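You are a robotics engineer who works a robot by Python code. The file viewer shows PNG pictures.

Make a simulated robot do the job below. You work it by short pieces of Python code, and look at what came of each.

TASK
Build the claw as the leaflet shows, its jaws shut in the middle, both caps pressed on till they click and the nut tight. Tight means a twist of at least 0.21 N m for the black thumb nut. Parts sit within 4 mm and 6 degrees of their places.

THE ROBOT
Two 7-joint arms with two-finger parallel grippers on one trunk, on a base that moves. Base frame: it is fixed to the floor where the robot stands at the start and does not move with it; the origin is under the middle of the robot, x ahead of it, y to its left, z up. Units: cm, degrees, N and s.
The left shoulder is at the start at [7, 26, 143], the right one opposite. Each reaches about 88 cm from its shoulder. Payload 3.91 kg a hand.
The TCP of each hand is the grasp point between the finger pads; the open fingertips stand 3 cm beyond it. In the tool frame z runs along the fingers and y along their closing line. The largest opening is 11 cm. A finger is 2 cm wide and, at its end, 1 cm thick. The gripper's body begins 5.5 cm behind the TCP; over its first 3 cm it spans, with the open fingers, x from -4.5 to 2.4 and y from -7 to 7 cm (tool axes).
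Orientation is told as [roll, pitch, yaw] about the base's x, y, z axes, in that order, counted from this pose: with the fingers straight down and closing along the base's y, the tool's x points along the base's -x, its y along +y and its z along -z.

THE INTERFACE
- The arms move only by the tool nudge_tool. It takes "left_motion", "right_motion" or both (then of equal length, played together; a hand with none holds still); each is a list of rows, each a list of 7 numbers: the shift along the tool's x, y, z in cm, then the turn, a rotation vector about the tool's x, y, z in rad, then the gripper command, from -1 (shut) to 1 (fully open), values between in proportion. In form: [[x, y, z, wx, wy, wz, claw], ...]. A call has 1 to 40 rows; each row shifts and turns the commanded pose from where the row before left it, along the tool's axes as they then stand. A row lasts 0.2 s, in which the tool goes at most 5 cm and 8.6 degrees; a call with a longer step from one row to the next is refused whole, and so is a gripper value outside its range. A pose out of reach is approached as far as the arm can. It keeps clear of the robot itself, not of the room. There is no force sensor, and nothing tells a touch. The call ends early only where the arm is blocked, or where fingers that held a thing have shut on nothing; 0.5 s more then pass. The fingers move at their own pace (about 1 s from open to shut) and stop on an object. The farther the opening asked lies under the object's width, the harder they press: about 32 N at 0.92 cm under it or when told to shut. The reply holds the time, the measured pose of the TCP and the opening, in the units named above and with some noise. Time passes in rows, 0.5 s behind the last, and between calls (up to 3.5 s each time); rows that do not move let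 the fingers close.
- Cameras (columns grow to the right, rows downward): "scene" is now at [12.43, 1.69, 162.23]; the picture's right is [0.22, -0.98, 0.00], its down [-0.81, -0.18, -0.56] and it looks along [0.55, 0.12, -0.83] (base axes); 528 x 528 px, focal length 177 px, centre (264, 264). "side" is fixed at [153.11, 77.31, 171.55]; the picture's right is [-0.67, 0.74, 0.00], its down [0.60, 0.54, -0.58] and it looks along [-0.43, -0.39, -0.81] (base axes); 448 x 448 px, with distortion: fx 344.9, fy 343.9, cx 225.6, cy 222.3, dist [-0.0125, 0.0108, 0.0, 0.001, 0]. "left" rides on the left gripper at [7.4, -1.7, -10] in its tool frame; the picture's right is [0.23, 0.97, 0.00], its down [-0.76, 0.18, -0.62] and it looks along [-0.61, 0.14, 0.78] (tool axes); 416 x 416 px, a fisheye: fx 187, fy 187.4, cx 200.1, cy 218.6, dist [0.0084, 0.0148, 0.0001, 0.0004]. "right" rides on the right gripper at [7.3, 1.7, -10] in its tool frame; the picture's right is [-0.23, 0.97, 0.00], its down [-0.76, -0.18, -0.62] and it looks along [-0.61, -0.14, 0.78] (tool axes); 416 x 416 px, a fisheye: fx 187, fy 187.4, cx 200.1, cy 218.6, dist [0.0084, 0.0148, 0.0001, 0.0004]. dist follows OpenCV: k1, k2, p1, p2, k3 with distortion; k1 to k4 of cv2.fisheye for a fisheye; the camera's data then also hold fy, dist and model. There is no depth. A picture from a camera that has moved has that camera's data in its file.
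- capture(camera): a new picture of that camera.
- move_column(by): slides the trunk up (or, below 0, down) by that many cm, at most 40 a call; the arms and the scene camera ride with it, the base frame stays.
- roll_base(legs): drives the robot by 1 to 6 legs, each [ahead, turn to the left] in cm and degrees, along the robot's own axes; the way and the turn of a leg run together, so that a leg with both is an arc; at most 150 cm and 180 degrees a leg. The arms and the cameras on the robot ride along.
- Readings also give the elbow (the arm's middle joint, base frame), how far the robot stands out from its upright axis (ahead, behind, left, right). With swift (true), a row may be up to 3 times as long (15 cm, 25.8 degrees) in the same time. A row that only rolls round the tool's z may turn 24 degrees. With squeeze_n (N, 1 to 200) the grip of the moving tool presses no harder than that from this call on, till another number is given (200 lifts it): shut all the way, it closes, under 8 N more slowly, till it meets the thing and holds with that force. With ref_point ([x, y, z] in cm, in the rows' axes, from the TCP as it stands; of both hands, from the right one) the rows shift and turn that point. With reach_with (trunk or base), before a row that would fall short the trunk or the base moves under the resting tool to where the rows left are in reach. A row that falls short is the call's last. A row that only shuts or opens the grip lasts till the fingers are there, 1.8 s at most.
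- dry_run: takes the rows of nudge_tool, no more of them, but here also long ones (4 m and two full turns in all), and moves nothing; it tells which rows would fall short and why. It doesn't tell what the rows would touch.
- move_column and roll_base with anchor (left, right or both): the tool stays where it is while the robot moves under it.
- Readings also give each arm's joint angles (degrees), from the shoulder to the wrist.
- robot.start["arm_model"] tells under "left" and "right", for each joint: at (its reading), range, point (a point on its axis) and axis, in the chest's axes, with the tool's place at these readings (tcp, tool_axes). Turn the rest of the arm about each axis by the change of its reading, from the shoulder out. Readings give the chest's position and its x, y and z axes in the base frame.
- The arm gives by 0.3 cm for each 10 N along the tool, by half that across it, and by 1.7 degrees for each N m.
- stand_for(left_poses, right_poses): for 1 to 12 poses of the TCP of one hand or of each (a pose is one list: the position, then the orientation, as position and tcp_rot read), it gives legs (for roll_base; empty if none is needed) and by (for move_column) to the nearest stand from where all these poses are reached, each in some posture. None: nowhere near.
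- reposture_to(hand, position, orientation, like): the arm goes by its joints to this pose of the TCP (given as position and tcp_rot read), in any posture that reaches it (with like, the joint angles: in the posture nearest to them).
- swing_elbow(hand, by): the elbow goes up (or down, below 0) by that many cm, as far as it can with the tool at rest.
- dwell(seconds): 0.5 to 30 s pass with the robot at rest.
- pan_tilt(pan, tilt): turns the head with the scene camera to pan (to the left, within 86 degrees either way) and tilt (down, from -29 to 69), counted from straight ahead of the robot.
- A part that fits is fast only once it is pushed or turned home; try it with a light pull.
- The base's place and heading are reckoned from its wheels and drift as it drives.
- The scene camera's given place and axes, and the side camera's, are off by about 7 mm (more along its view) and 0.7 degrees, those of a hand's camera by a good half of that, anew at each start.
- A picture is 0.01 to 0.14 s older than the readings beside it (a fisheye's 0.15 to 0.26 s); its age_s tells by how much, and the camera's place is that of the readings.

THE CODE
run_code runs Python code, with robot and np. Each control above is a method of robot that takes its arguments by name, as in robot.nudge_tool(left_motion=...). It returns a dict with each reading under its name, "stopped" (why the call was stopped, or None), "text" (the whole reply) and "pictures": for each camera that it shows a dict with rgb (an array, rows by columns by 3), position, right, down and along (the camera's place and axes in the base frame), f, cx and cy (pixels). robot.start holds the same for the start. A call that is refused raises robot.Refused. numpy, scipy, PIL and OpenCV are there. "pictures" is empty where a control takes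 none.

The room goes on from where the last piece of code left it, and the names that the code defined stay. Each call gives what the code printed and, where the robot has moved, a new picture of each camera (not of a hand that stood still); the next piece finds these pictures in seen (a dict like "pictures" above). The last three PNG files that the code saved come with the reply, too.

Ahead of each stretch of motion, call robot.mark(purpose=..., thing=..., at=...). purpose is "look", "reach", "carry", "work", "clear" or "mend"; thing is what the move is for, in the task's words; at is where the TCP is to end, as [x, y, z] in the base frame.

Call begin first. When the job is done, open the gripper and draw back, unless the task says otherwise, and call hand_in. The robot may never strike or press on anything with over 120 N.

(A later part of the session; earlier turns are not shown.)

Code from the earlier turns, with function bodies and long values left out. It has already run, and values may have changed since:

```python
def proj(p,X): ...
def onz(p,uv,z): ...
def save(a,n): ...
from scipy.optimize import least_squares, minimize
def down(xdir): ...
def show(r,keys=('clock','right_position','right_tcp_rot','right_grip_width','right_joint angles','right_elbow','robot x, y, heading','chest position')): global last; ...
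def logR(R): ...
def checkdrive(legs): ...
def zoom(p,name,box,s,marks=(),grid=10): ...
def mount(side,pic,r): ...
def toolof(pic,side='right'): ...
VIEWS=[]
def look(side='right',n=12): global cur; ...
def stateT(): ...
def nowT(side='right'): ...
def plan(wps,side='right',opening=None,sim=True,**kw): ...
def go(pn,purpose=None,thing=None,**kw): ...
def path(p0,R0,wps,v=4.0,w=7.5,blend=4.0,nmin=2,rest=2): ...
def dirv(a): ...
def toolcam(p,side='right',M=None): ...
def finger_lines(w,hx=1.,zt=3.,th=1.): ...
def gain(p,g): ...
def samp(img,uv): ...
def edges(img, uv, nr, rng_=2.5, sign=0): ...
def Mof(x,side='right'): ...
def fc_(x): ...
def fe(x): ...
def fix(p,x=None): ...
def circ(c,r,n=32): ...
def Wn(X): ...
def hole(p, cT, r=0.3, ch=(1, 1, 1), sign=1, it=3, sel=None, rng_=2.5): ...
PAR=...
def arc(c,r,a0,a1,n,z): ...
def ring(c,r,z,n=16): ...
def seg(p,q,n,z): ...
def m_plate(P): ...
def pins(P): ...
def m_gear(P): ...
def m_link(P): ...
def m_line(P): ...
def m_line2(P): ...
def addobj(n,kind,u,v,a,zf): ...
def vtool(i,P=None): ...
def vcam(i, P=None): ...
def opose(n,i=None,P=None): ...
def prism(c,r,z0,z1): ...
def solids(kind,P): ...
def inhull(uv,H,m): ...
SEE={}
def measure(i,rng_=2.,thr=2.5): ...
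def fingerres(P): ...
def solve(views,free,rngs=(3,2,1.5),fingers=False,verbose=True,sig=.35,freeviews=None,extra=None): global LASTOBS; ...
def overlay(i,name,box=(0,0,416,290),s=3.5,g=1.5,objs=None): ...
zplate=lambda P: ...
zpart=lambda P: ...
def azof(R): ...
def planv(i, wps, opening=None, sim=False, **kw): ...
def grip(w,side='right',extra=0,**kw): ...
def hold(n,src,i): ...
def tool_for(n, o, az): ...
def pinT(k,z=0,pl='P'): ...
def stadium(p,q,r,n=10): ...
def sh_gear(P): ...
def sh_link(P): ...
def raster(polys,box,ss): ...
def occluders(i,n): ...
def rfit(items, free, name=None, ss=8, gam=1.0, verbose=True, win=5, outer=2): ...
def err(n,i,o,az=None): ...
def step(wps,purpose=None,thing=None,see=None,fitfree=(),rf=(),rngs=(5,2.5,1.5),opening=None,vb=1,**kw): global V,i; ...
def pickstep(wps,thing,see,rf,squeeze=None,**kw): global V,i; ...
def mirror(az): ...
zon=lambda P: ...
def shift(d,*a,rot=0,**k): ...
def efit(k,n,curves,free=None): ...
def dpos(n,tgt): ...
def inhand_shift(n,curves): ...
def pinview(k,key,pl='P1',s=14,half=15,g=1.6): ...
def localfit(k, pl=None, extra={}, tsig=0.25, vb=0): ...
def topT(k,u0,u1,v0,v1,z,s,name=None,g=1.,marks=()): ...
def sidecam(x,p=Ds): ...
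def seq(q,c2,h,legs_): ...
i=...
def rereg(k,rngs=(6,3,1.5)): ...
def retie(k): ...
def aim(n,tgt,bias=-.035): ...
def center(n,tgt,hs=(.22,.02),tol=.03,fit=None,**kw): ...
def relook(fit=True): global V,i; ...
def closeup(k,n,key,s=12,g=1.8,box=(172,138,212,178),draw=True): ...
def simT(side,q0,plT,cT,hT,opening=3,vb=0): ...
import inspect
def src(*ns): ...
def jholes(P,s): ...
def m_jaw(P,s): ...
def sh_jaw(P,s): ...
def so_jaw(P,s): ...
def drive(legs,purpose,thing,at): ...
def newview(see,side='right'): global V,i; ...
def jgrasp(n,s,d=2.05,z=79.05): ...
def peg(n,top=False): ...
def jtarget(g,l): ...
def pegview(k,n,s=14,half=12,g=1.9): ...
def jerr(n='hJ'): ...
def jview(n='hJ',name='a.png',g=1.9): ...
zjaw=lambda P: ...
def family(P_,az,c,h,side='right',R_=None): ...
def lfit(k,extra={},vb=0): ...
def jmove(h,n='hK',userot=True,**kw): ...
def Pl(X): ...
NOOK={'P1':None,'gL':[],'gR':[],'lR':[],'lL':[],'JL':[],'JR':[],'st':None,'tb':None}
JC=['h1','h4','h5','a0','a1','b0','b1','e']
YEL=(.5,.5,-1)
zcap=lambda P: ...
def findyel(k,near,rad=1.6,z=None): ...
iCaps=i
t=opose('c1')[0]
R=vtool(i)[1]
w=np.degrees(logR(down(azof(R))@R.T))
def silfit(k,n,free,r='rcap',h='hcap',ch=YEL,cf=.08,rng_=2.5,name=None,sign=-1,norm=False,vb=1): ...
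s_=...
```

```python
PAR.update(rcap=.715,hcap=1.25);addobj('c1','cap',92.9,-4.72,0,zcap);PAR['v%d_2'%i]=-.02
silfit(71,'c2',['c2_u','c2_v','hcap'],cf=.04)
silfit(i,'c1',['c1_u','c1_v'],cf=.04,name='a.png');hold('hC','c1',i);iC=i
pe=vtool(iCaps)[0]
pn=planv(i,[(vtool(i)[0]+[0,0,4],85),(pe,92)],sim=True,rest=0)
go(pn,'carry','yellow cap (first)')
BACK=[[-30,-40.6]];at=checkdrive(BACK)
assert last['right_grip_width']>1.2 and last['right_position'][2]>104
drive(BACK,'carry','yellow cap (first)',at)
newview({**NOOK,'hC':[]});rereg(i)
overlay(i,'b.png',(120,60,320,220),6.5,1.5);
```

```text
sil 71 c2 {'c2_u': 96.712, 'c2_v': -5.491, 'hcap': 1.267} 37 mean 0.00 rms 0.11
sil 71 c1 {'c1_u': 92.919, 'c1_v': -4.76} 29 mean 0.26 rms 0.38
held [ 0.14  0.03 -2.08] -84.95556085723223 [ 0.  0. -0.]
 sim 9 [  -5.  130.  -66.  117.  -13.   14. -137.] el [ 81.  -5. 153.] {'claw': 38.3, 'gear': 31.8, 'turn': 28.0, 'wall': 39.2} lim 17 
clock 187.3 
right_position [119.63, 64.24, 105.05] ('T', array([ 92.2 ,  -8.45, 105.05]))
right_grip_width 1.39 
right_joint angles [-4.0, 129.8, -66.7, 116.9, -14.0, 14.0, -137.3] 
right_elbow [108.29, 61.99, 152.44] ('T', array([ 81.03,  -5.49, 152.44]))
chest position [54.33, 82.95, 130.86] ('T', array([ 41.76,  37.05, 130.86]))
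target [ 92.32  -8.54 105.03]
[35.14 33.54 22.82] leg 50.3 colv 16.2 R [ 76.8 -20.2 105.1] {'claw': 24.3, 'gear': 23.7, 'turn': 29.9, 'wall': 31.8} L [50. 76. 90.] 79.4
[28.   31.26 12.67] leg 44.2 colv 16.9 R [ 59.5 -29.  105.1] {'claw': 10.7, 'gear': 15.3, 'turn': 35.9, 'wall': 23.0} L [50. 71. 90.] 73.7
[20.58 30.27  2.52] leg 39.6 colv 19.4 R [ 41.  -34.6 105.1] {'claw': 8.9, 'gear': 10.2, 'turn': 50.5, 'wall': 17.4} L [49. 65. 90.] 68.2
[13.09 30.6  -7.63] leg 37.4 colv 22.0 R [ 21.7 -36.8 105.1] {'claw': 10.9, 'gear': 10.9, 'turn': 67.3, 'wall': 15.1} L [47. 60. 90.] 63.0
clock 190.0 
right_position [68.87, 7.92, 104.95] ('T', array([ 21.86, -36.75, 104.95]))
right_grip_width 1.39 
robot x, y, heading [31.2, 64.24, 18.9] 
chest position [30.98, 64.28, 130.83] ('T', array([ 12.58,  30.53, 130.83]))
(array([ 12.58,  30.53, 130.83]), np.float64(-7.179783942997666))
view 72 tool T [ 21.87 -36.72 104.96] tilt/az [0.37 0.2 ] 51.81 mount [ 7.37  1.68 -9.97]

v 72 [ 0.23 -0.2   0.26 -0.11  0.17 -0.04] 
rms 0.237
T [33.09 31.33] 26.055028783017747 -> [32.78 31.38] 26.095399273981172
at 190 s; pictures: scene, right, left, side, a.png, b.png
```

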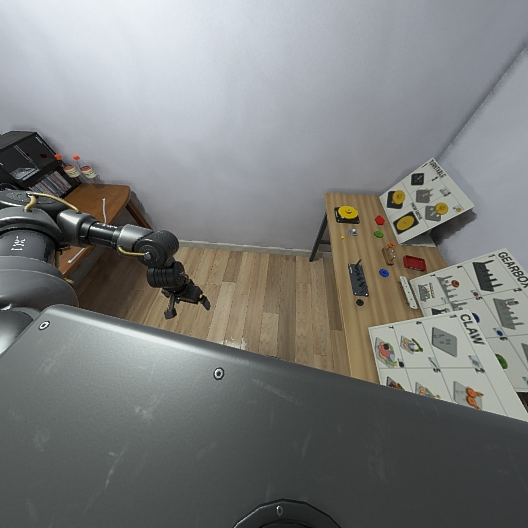

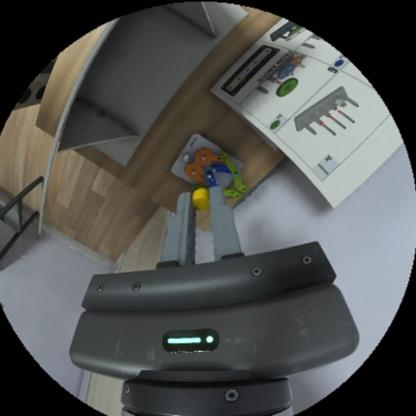

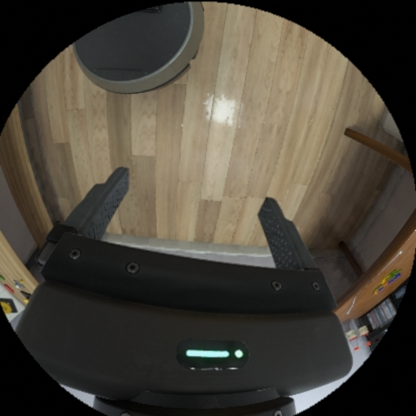

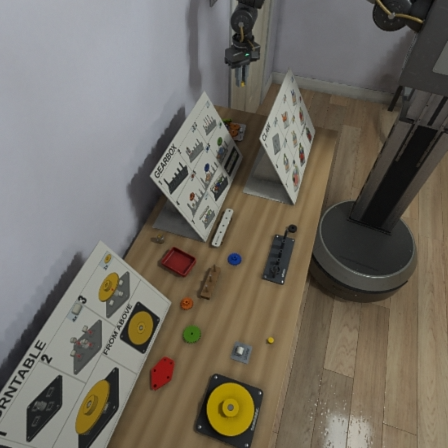

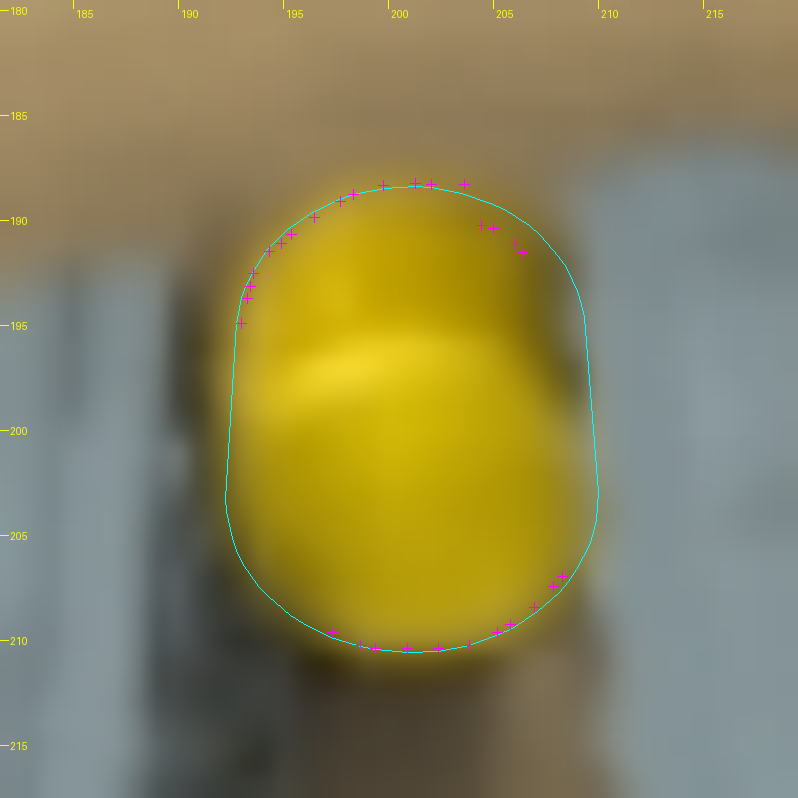

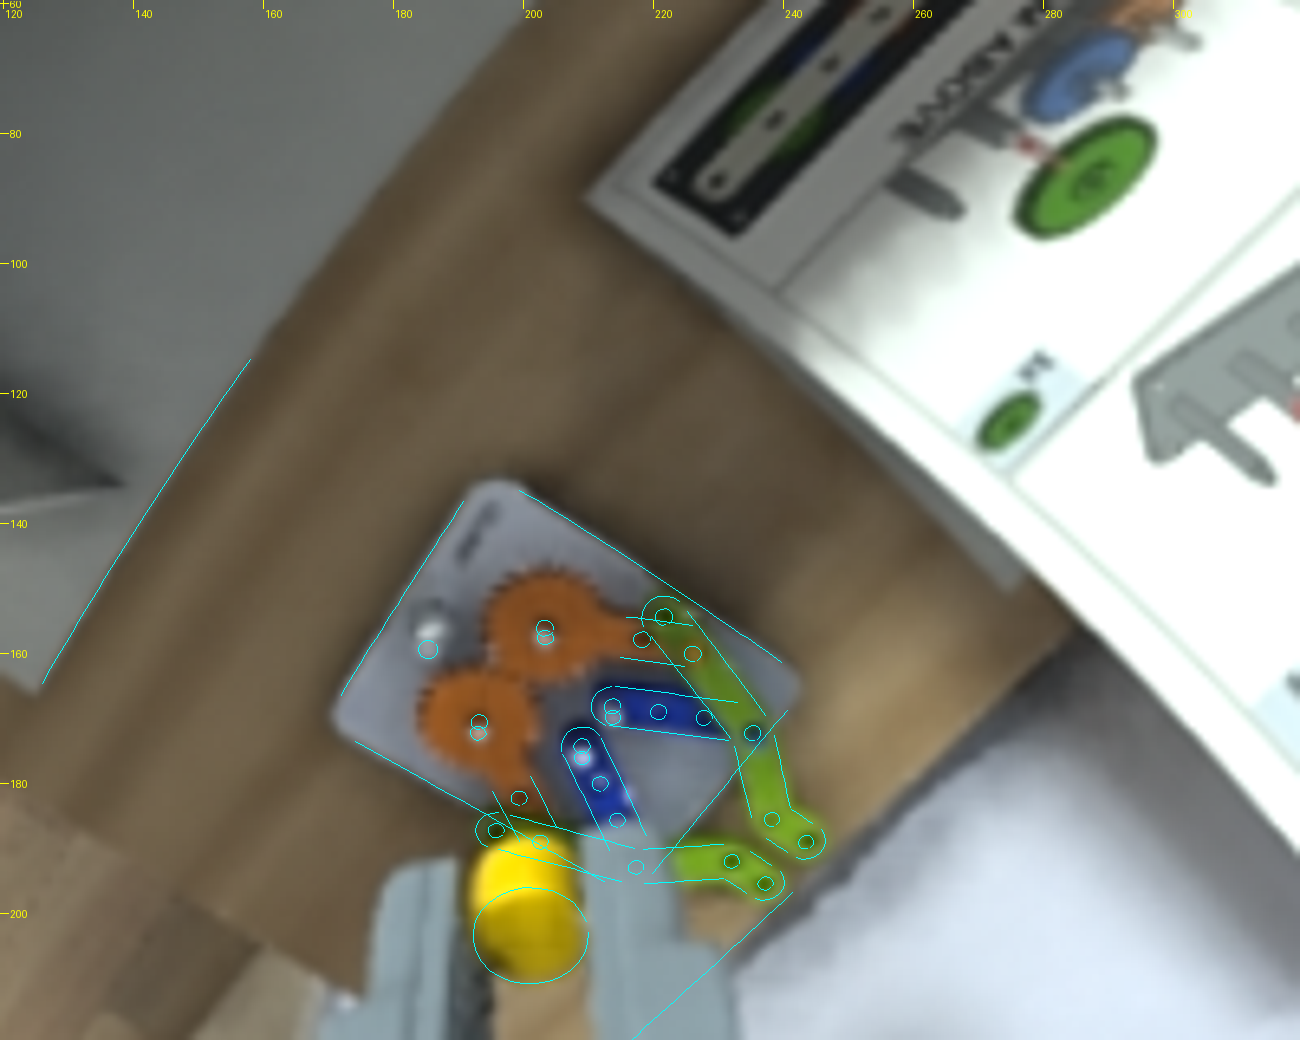

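```python
def h3of(n): o,R=opose(n);x=o+PAR['j3']*R[:,0];x[2]=78.85;return x
PK=h3of('JL');print(PK)
PAR['v%d_2'%i]=.08
pre=PK-1.25*dirv(52)+[0,0,3.33+.5]
step([((17,-44,95),52),(pre+[.3,.4,3],52),(pre,52)],'carry','yellow cap (first)',rest=4,sim=True,vb=0);lfit(i,vb=2);retie(i);print(vtool(i)[0])
sv=dict(PAR);silfit(i,'hC',['hC_u','hC_v'],cf=.04,ch=(.7,0,-.7));PAR.update(sv)
def capview(n='hC',name='a.png',g=1.8,box=(178,160,224,216),s=18):
    c=vcam(i);o,R=opose(n,i);b=o-PAR['hcap']*R[:,2];zz=PK.copy();zz[2]=zjaw(PAR)
    mk=[proj(c,arc(PK,.28,0,360,25,PK[2])[0]),proj(c,arc(zz,.35,0,360,25,zz[2])[0]),proj(c,arc(b,PAR['rcap'],0,360,37,b[2])[0]),proj(c,arc(o,PAR['rcap'],0,360,37,o[2])[0])]
    save(np.hstack([zoom(gain(c,g),None,box,s,m,5) for m in([],mk)]),name)
def cerr(n='hC'):
    o,R=opose(n,i);e=o-PAR['hcap']*R[:,2]-PK;print('cap-peg',e.round(3).tolist(),'tool xy',(vtool(i)[1].T@e)[:2].round(3).tolist(),'z',vtool(i)[0][2].round(3));return e
capview();cerr();
```

```text
[ 13.92 -48.39  78.85]
 sim 13 [  -8.   91.  -74.   68.   -9.   23. -152.] el [ 12. -34. 129.] {'claw': 10.4, 'gear': 6.8, 'turn': 67.2, 'wall': 2.6} lim 20 
clock 192.7 
right_position [66.32, -7.18, 82.5] ('T', array([ 13.16, -49.38,  82.5 ]))
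right_grip_width 1.39 
right_joint angles [-7.8, 91.2, -74.9, 67.6, -7.8, 23.6, -151.7] 
right_elbow [58.93, 5.98, 128.63] ('T', array([ 12.32, -34.32, 128.63]))
chest position [31.32, 64.33, 130.88] ('T', array([ 13.19,  30.23, 130.88]))
target [ 13.15 -49.37  82.68]
view 73 tool T [ 13.19 -49.46  82.47] tilt/az [0.27 0.11] 51.74 mount [ 7.32  1.74 -9.92]
fit-cmd [-0.383, 0.108, -0.092] [-0.16 -0.38 -0.21]

v 73 [-0.41  0.17  0.07 -0.   -0.01  0.05]  P1.e0:23,0.04/0.15 P1.e1:21,0.05/0.14 P1.e2:13,-0.09/0.09 P1.e3:9,0.14/0.05 P1.GR:16,-0.44/0.37 P1.GL:16,-0.32/0.41 P1.LR:16,-0.58/0.34 P1.LL:14,-0.68/0.09 P1.S:15,0.02/0.49
rms 0.399
[ 12.78 -49.29  82.54]
sil 73 hC {'hC_u': 0.139, 'hC_v': 0.033} 25 mean 0.16 rms 0.13
cap-peg [-1.059, -0.77, 0.351] tool xy [-1.259, -0.355] z 82.543
at 193 s; pictures: scene, right, side, a.png
```

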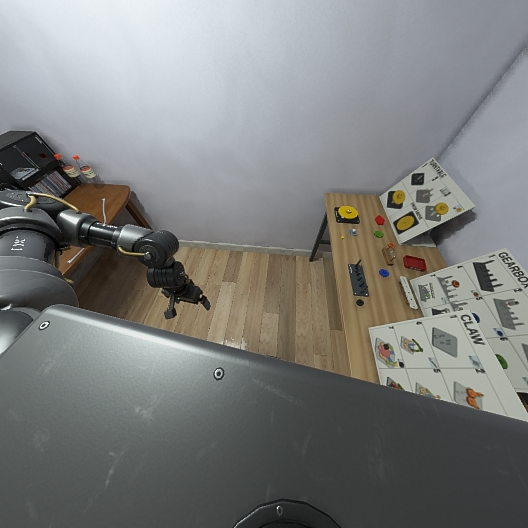

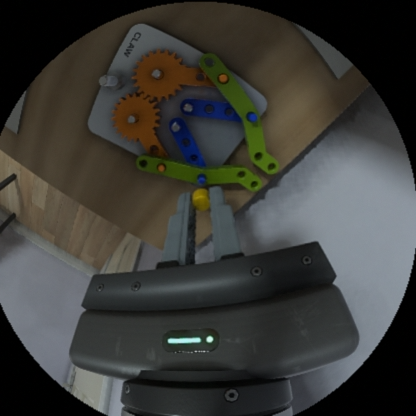

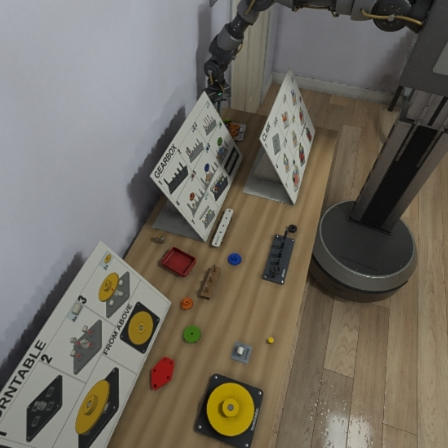

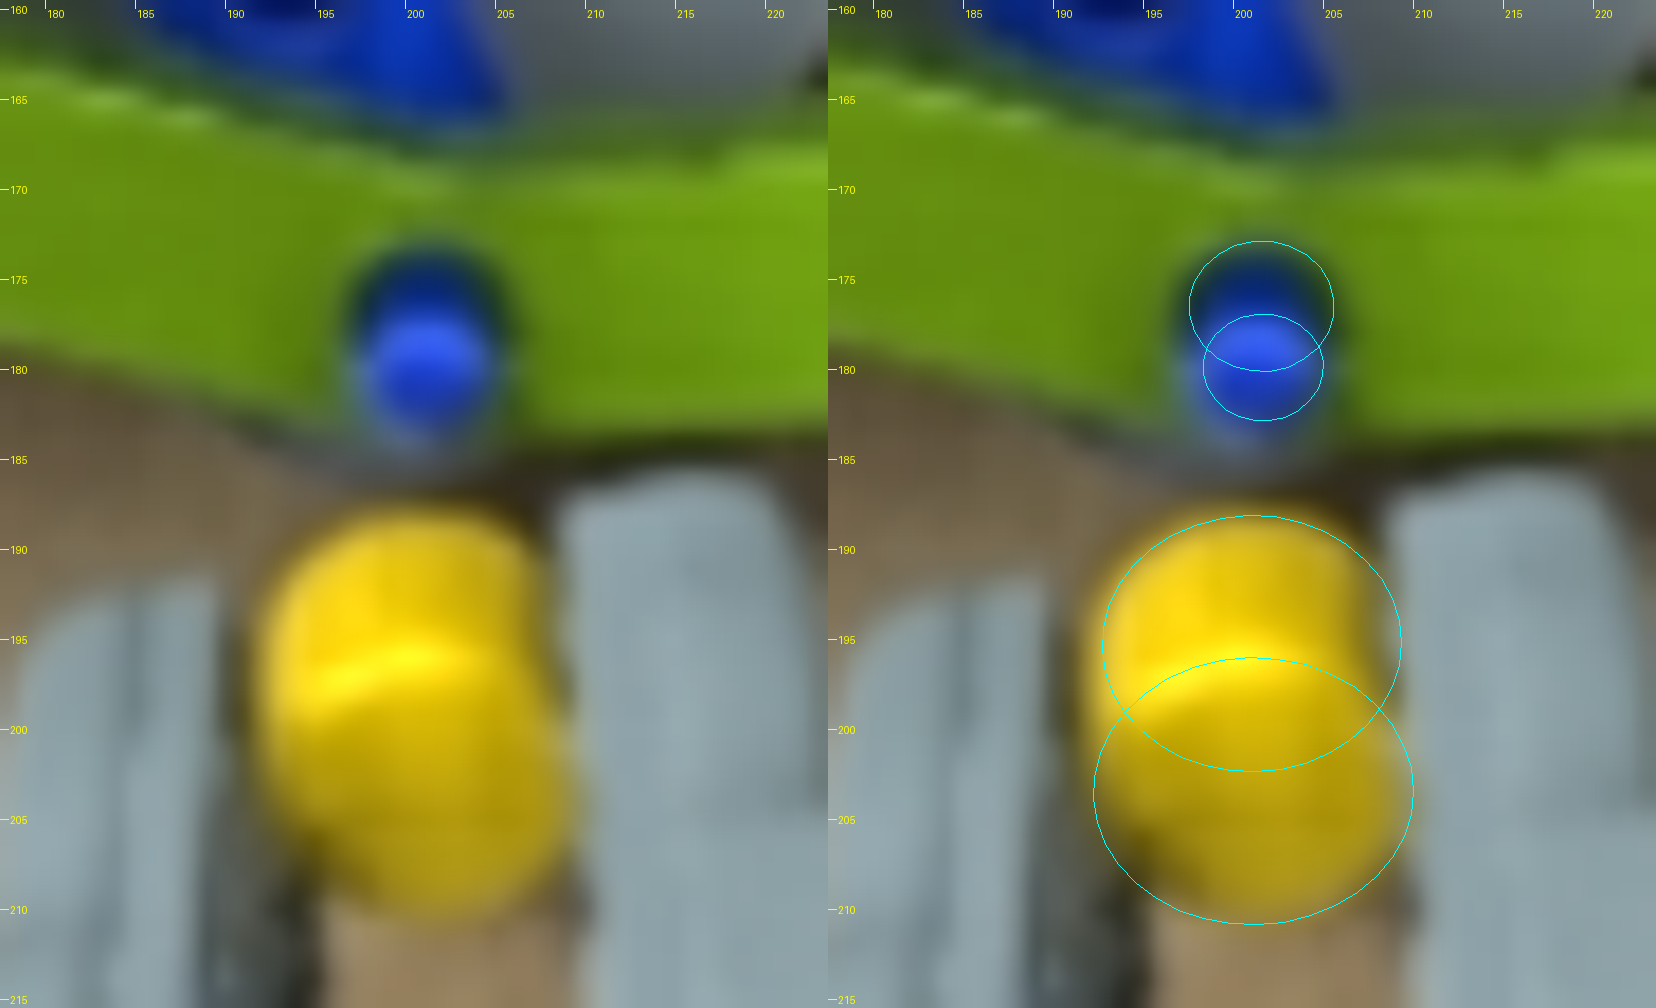

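```python
PK=onz(vcam(i),(201.25,180.25),78.85);print(PK);PAR['hC_v']=.025
for n in('JL','JR'): efit(i,n,JC)
iC1=i
def cmove(h,n='hC',**kw):
    e=cerr(n);shift(-e+[0,0,h],**kw);lfit(i);return cerr(n)
cmove(.15,v=.7,rest=6,vb=0);capview()
```

```text
[ 13.87 -48.38  78.85]
JL_u=12.557(0.006) JL_v=-45.056(0.007) JL_a=-67.981(0.078)
v 73 [-0.41  0.17  0.07 -0.   -0.01  0.05]  JL.h1:16,-0.43/0.17 JL.h4:16,-0.10/0.30 JL.h5:16,0.01/0.30 JL.a0:16,-0.10/0.17 JL.a1:16,-0.32/0.30 JL.b0:9,-0.52/0.12 JL.b1:10,-0.11/0.44 JL.e:9,0.19/0.10
rms 0.33
JR_u=21.246(0.005) JR_v=-44.504(0.008) JR_a=-102.920(0.069)
v 73 [-0.41  0.17  0.07 -0.   -0.01  0.05]  JR.h1:16,-0.45/0.16 JR.h4:16,-0.46/0.16 JR.h5:16,-0.29/0.42 JR.a0:16,0.03/0.21 JR.a1:16,0.08/0.07 JR.b0:10,0.03/0.29 JR.b1:10,-0.07/0.14 JR.e:9,0.27/0.15
rms 0.335
cap-peg [-1.013, -0.78, 0.351] tool xy [-1.238, -0.312] z 82.543
clock 194.6 
right_position [66.89, -5.96, 82.36] ('T', array([ 13.8 , -48.37,  82.36]))
right_grip_width 1.39 
right_joint angles [-6.9, 91.4, -73.6, 69.5, -10.1, 21.8, -152.3] 
right_elbow [59.05, 6.67, 128.75] ('T', array([ 12.32, -33.58, 128.75]))
chest position [31.32, 64.33, 130.88] ('T', array([ 12.77,  30.4 , 130.88]))
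target [ 13.79 -48.51  82.34]
view 74 tool T [ 13.85 -48.42  82.3 ] tilt/az [0.23 0.26] 51.67 mount [ 7.34  1.78 -9.9 ]
fit-cmd [0.062, -0.023, 0.054] [-0.23 -0.04  0.02]
cap-peg [0.067, -0.053, 0.144] tool xy [0.001, 0.085] z 82.335
at 195 s; pictures: scene, right, side, a.png
```

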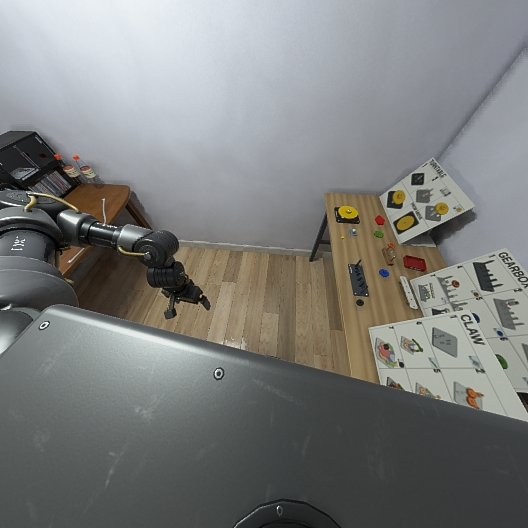

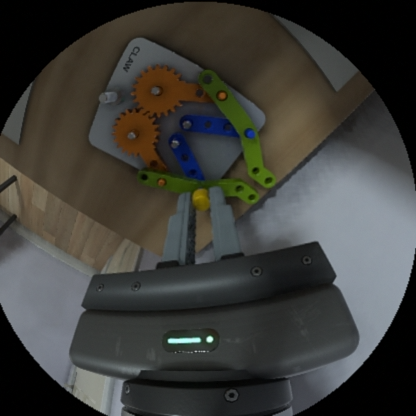

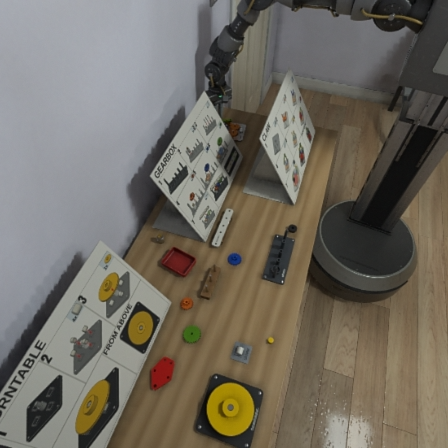

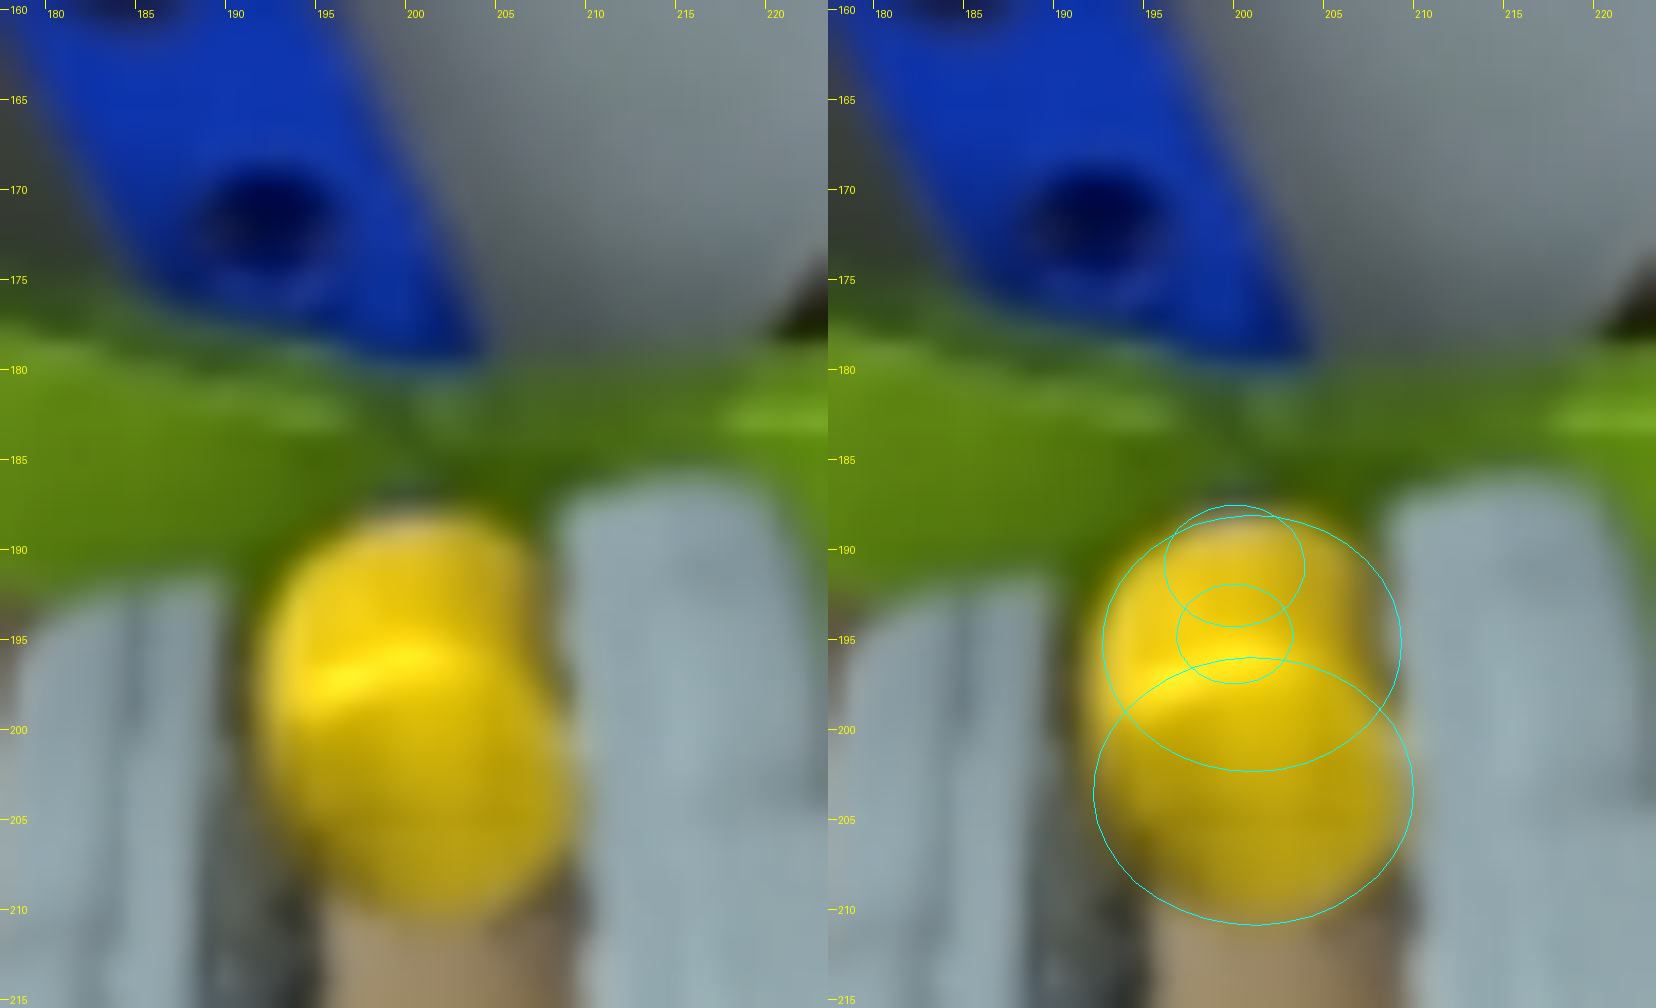

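```python
zc=vtool(i)[0][2];e=cerr();zc+=.04-e[2]
e=cmove(.04,v=.3,rest=4,vb=0);print('zc',zc)
if np.hypot(*e[:2])<.04:
    shift([-e[0]*.7,-e[1]*.7,-.33],v=.15,rest=2,vb=0);zc-=.33;lfit(i);cerr();print('zc',zc)
capview()
```

```text
cap-peg [0.067, -0.053, 0.144] tool xy [0.001, 0.085] z 82.335
cap-peg [0.067, -0.053, 0.144] tool xy [0.001, 0.085] z 82.335
clock 195.9 
right_position [66.86, -6.13, 82.46] ('T', array([ 13.7 , -48.51,  82.46]))
right_grip_width 1.39 
right_joint angles [-7.0, 91.3, -73.7, 69.5, -9.9, 21.8, -152.2] 
right_elbow [59.05, 6.67, 128.75] ('T', array([ 12.32, -33.58, 128.75]))
chest position [31.32, 64.33, 130.88] ('T', array([ 12.77,  30.4 , 130.88]))
target [ 13.79 -48.52  82.23]
view 75 tool T [ 13.71 -48.58  82.33] tilt/az [0.19 0.18] 51.71 mount [ 7.32  1.75 -9.81]
fit-cmd [-0.047, -0.052, 0.122] [-0.27 -0.15  0.02]
cap-peg [-0.032, -0.073, 0.131] tool xy [-0.076, 0.02] z 82.322
zc 82.23128015636215
at 196 s; pictures: scene, side, a.png
```

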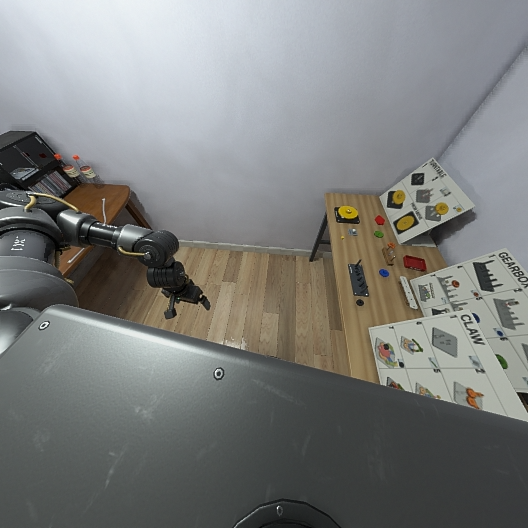

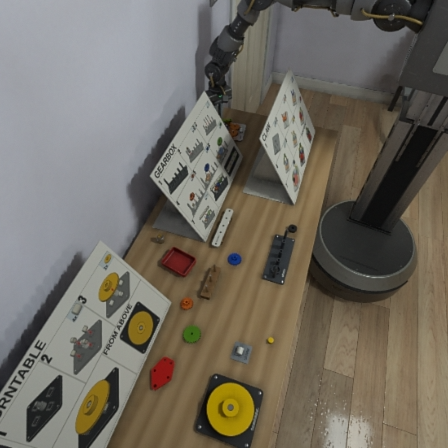

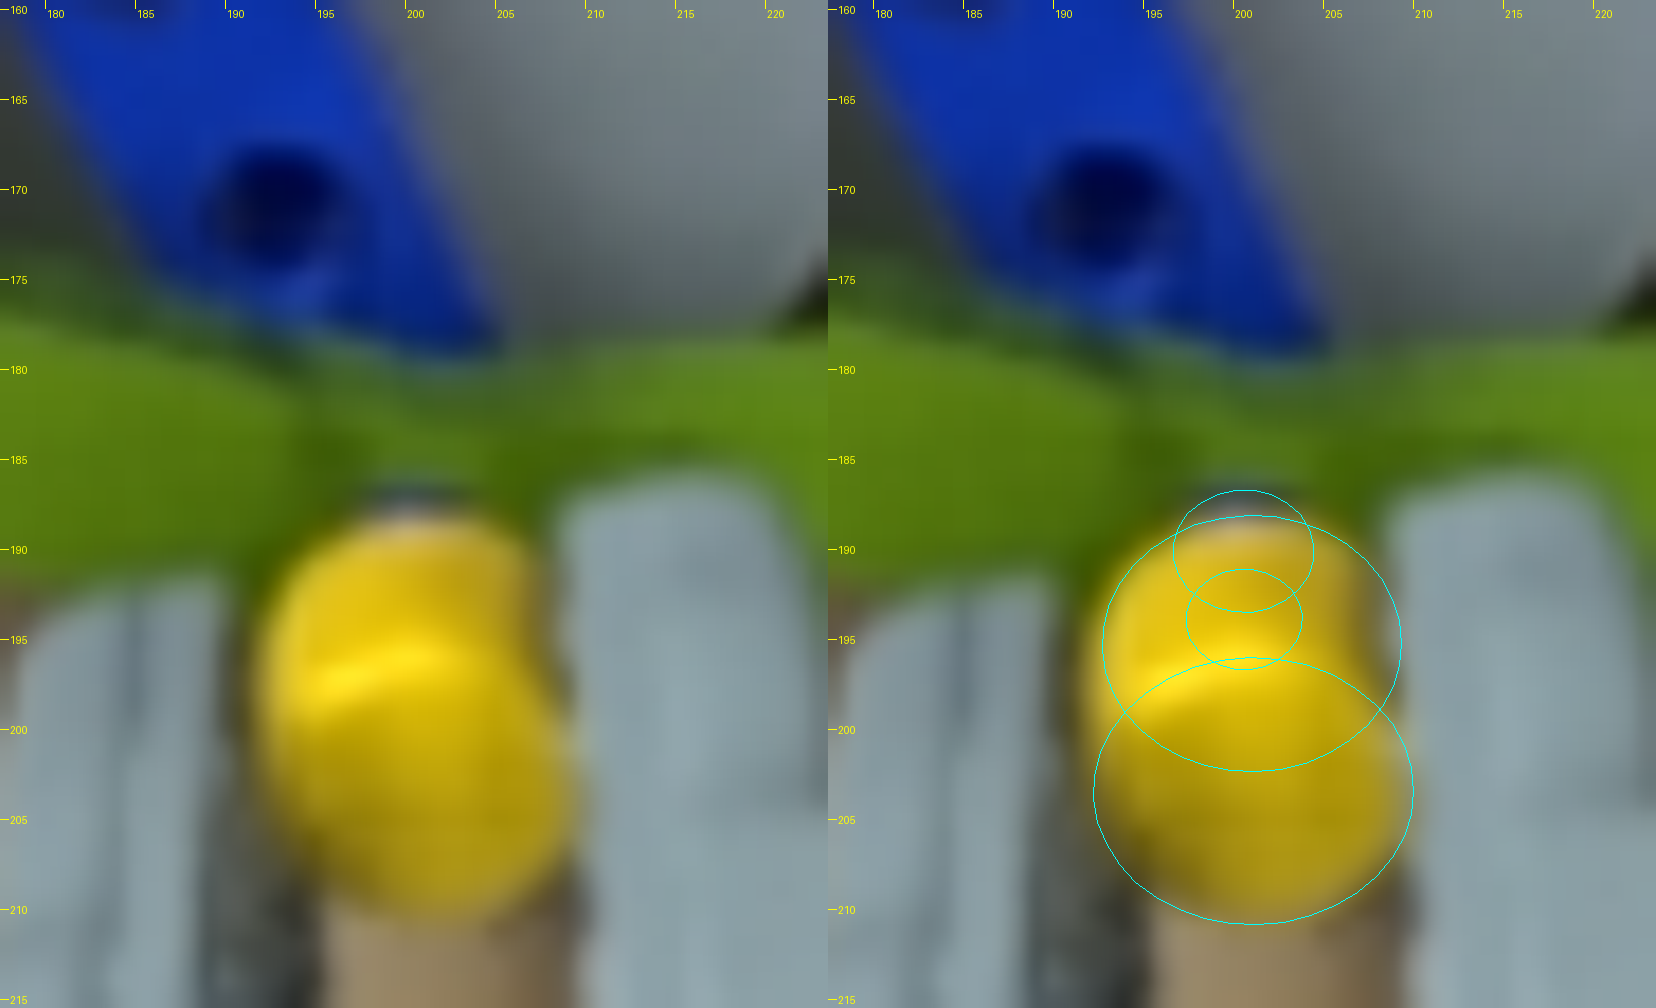

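```python
d=.045*dirv(52)+[-.008,.006,0]
shift([d+[0,0,-.03],d+[0,0,-.15]],v=.1,blend=.01,rest=3,vb=0);zc-=.15;lfit(i);cerr();print('zc',zc);capview()
```

```text
clock 197.2 
right_position [66.74, -5.95, 82.14] ('T', array([ 13.67, -48.29,  82.14]))
right_grip_width 1.39 
right_joint angles [-6.9, 91.1, -73.6, 69.4, -10.0, 21.7, -152.3] 
right_elbow [59.26, 6.27, 128.67] ('T', array([ 12.33, -34.03, 128.67]))
chest position [31.32, 64.33, 130.88] ('T', array([ 12.77,  30.4 , 130.88]))
target [ 13.78 -48.54  82.17]
view 76 tool T [ 13.75 -48.41  82.17] tilt/az [0.19 0.21] 51.68 mount [ 7.32  1.84 -9.98]
fit-cmd [-0.024, 0.066, 0.013] [-0.3  -0.19 -0.  ]
cap-peg [-0.018, 0.004, -0.054] tool xy [-0.008, -0.017] z 82.138
zc 82.08128015636214
at 197 s; pictures: scene, side, a.png
```

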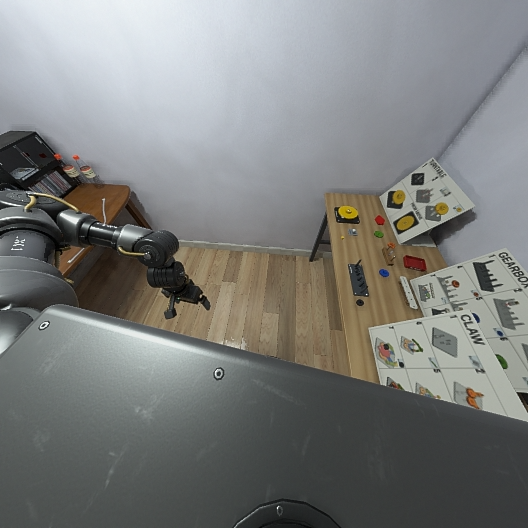

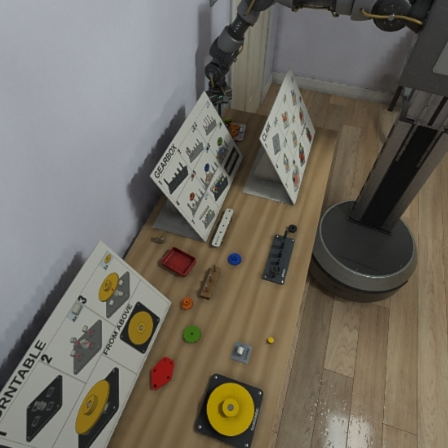

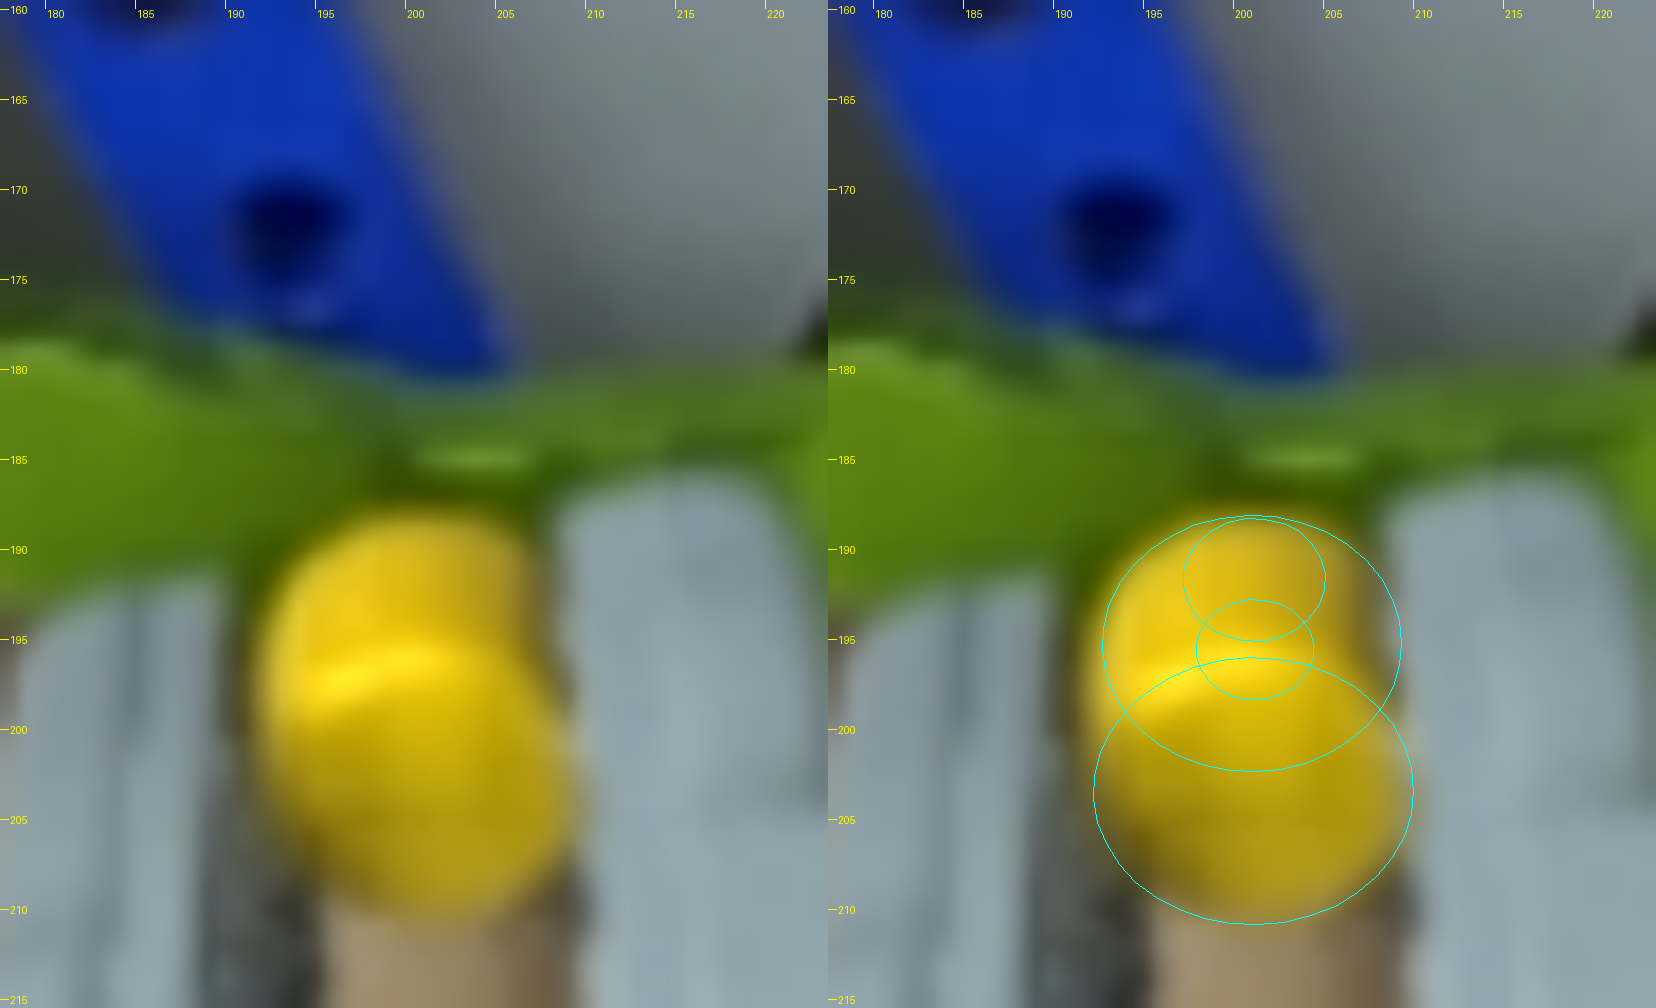

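```python
def cpush(dz,purpose=None,thing=None,dxy=(0,0),v=.2,rest=2,n='hC'):
    global zc
    shift([*dxy,dz],purpose,thing,v=v,rest=rest,vb=0);zc+=dz;lfit(i);cerr(n);z=vtool(i)[0][2];print('zc %.3f fit %.3f read %.2f %.2f -> F~%.0f N'%(zc,z,last['right_position'][2],VIEWS[i]['toolT'][0][2],(z-zc)/.03))
    sv=dict(PAR);silfit(i,n,[n+'_z',n+'_v'],cf=.04,ch=(.7,0,-.7));PAR.update(sv)
cpush(-.4,'work','yellow cap (first)');capview()
```

```text
clock 198.3 
right_position [66.86, -6.02, 81.95] ('T', array([ 13.75, -48.41,  81.95]))
right_grip_width 1.39 
right_joint angles [-6.8, 90.6, -73.4, 68.8, -10.3, 21.7, -152.6] 
right_elbow [59.13, 6.41, 128.03] ('T', array([ 12.27, -33.85, 128.03]))
chest position [31.32, 64.33, 130.88] ('T', array([ 12.77,  30.4 , 130.88]))
target [ 13.78 -48.51  81.74]
view 77 tool T [ 13.9  -48.47  81.8 ] tilt/az [0.25 0.16] 51.68 mount [ 7.41  1.84 -9.8 ]
fit-cmd [0.005, -0.004, 0.167] [-0.35 -0.22 -0.01]
cap-peg [0.004, -0.029, -0.329] tool xy [-0.022, 0.021] z 81.862
zc 81.681 fit 81.862 read 81.95 81.80 -> F~6 N
sil 77 hC {'hC_z': -2.068, 'hC_v': 0.034} 26 mean 0.15 rms 0.13
at 198 s; pictures: scene, side, a.png
```

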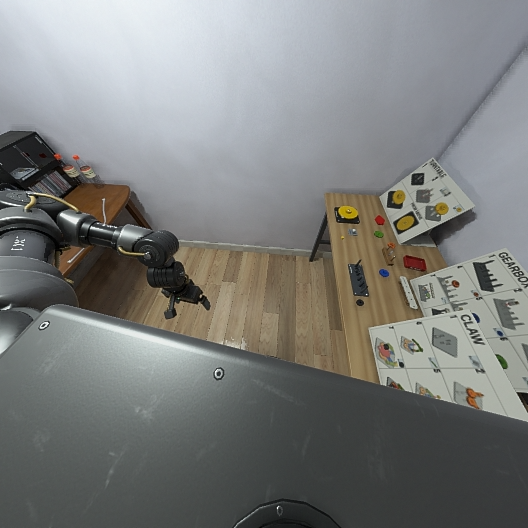

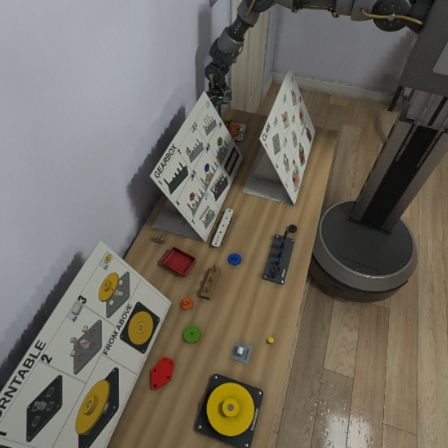

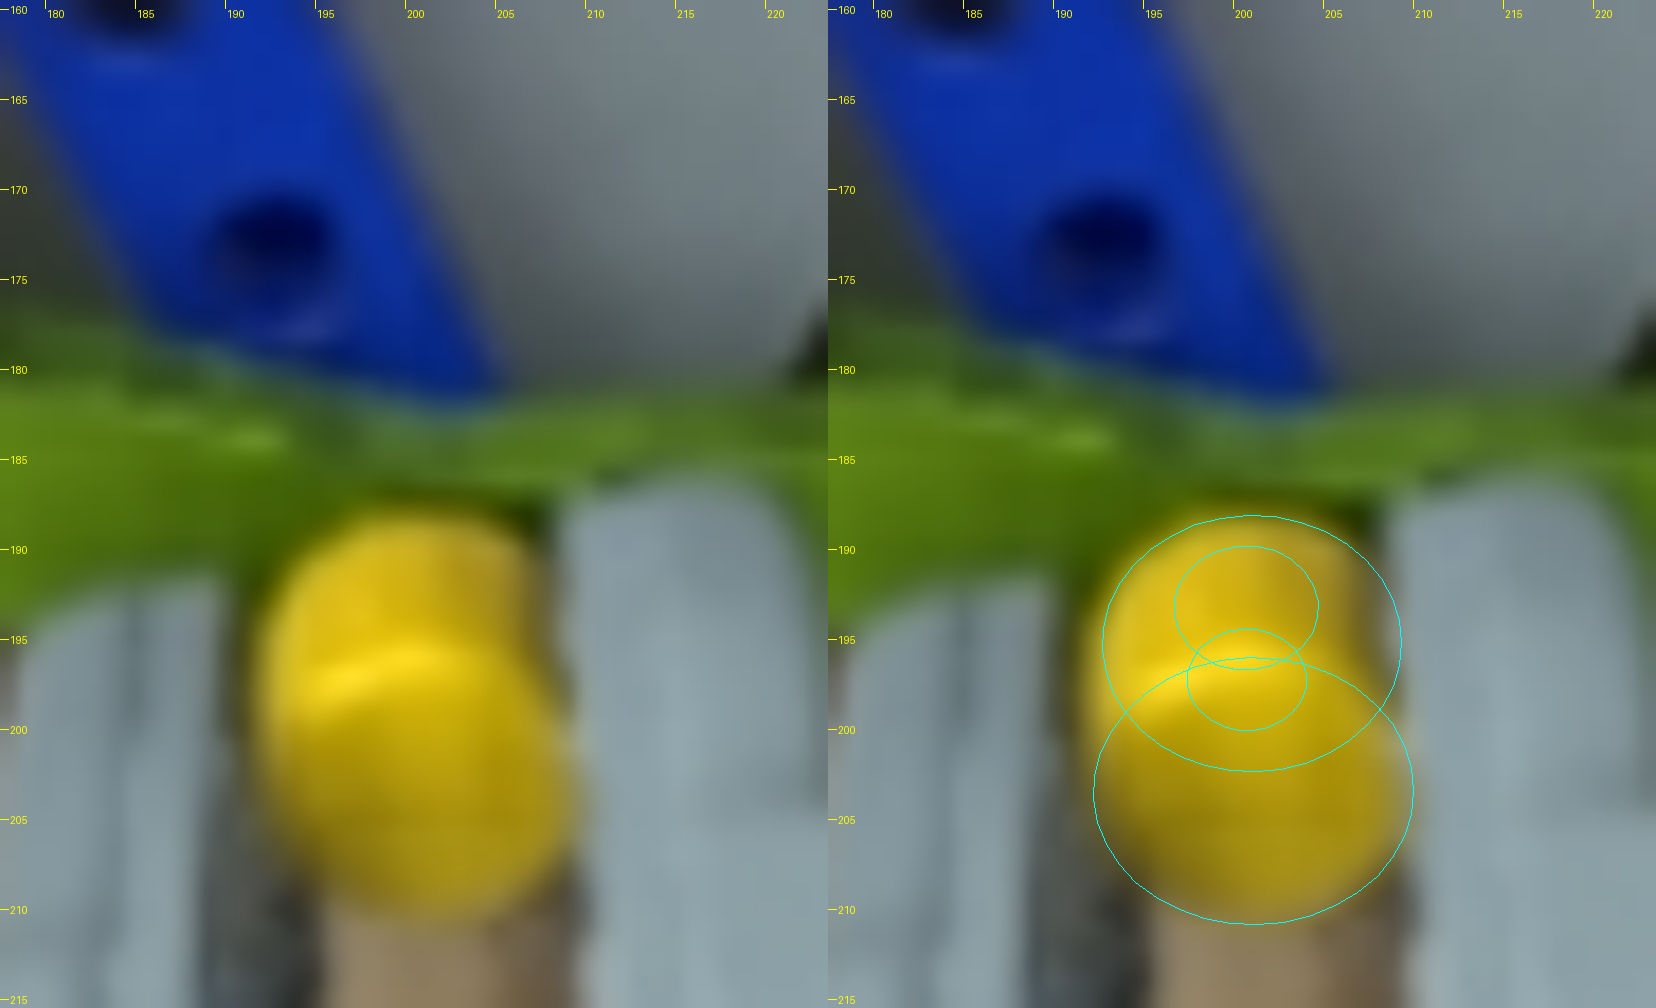

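```python
cpush(-.55);capview()
```

```text
clock 199.8 
right_position [66.84, -6.01, 81.58] ('T', array([ 13.73, -48.39,  81.58]))
right_grip_width 1.39 
right_joint angles [-6.8, 90.0, -73.3, 68.2, -10.5, 21.5, -152.8] 
right_elbow [58.94, 6.62, 127.53] ('T', array([ 12.19, -33.57, 127.53]))
chest position [31.28, 64.34, 130.78] ('T', array([ 12.74,  30.43, 130.78]))
target [ 13.8  -48.54  81.31]
view 78 tool T [ 13.84 -48.4   81.44] tilt/az [ 0.32 -0.04] 51.75 mount [ 7.39  1.76 -9.83]
fit-cmd [-0.006, 0.086, 0.26] [-0.6  -0.02  0.02]
cap-peg [-0.005, 0.008, -0.683] tool xy [0.001, -0.012] z 81.509
zc 81.131 fit 81.509 read 81.58 81.44 -> F~13 N
sil 78 hC {'hC_z': -2.071, 'hC_v': 0.037} 29 mean 0.18 rms 0.25
at 200 s; pictures: scene, right, side, a.png
```

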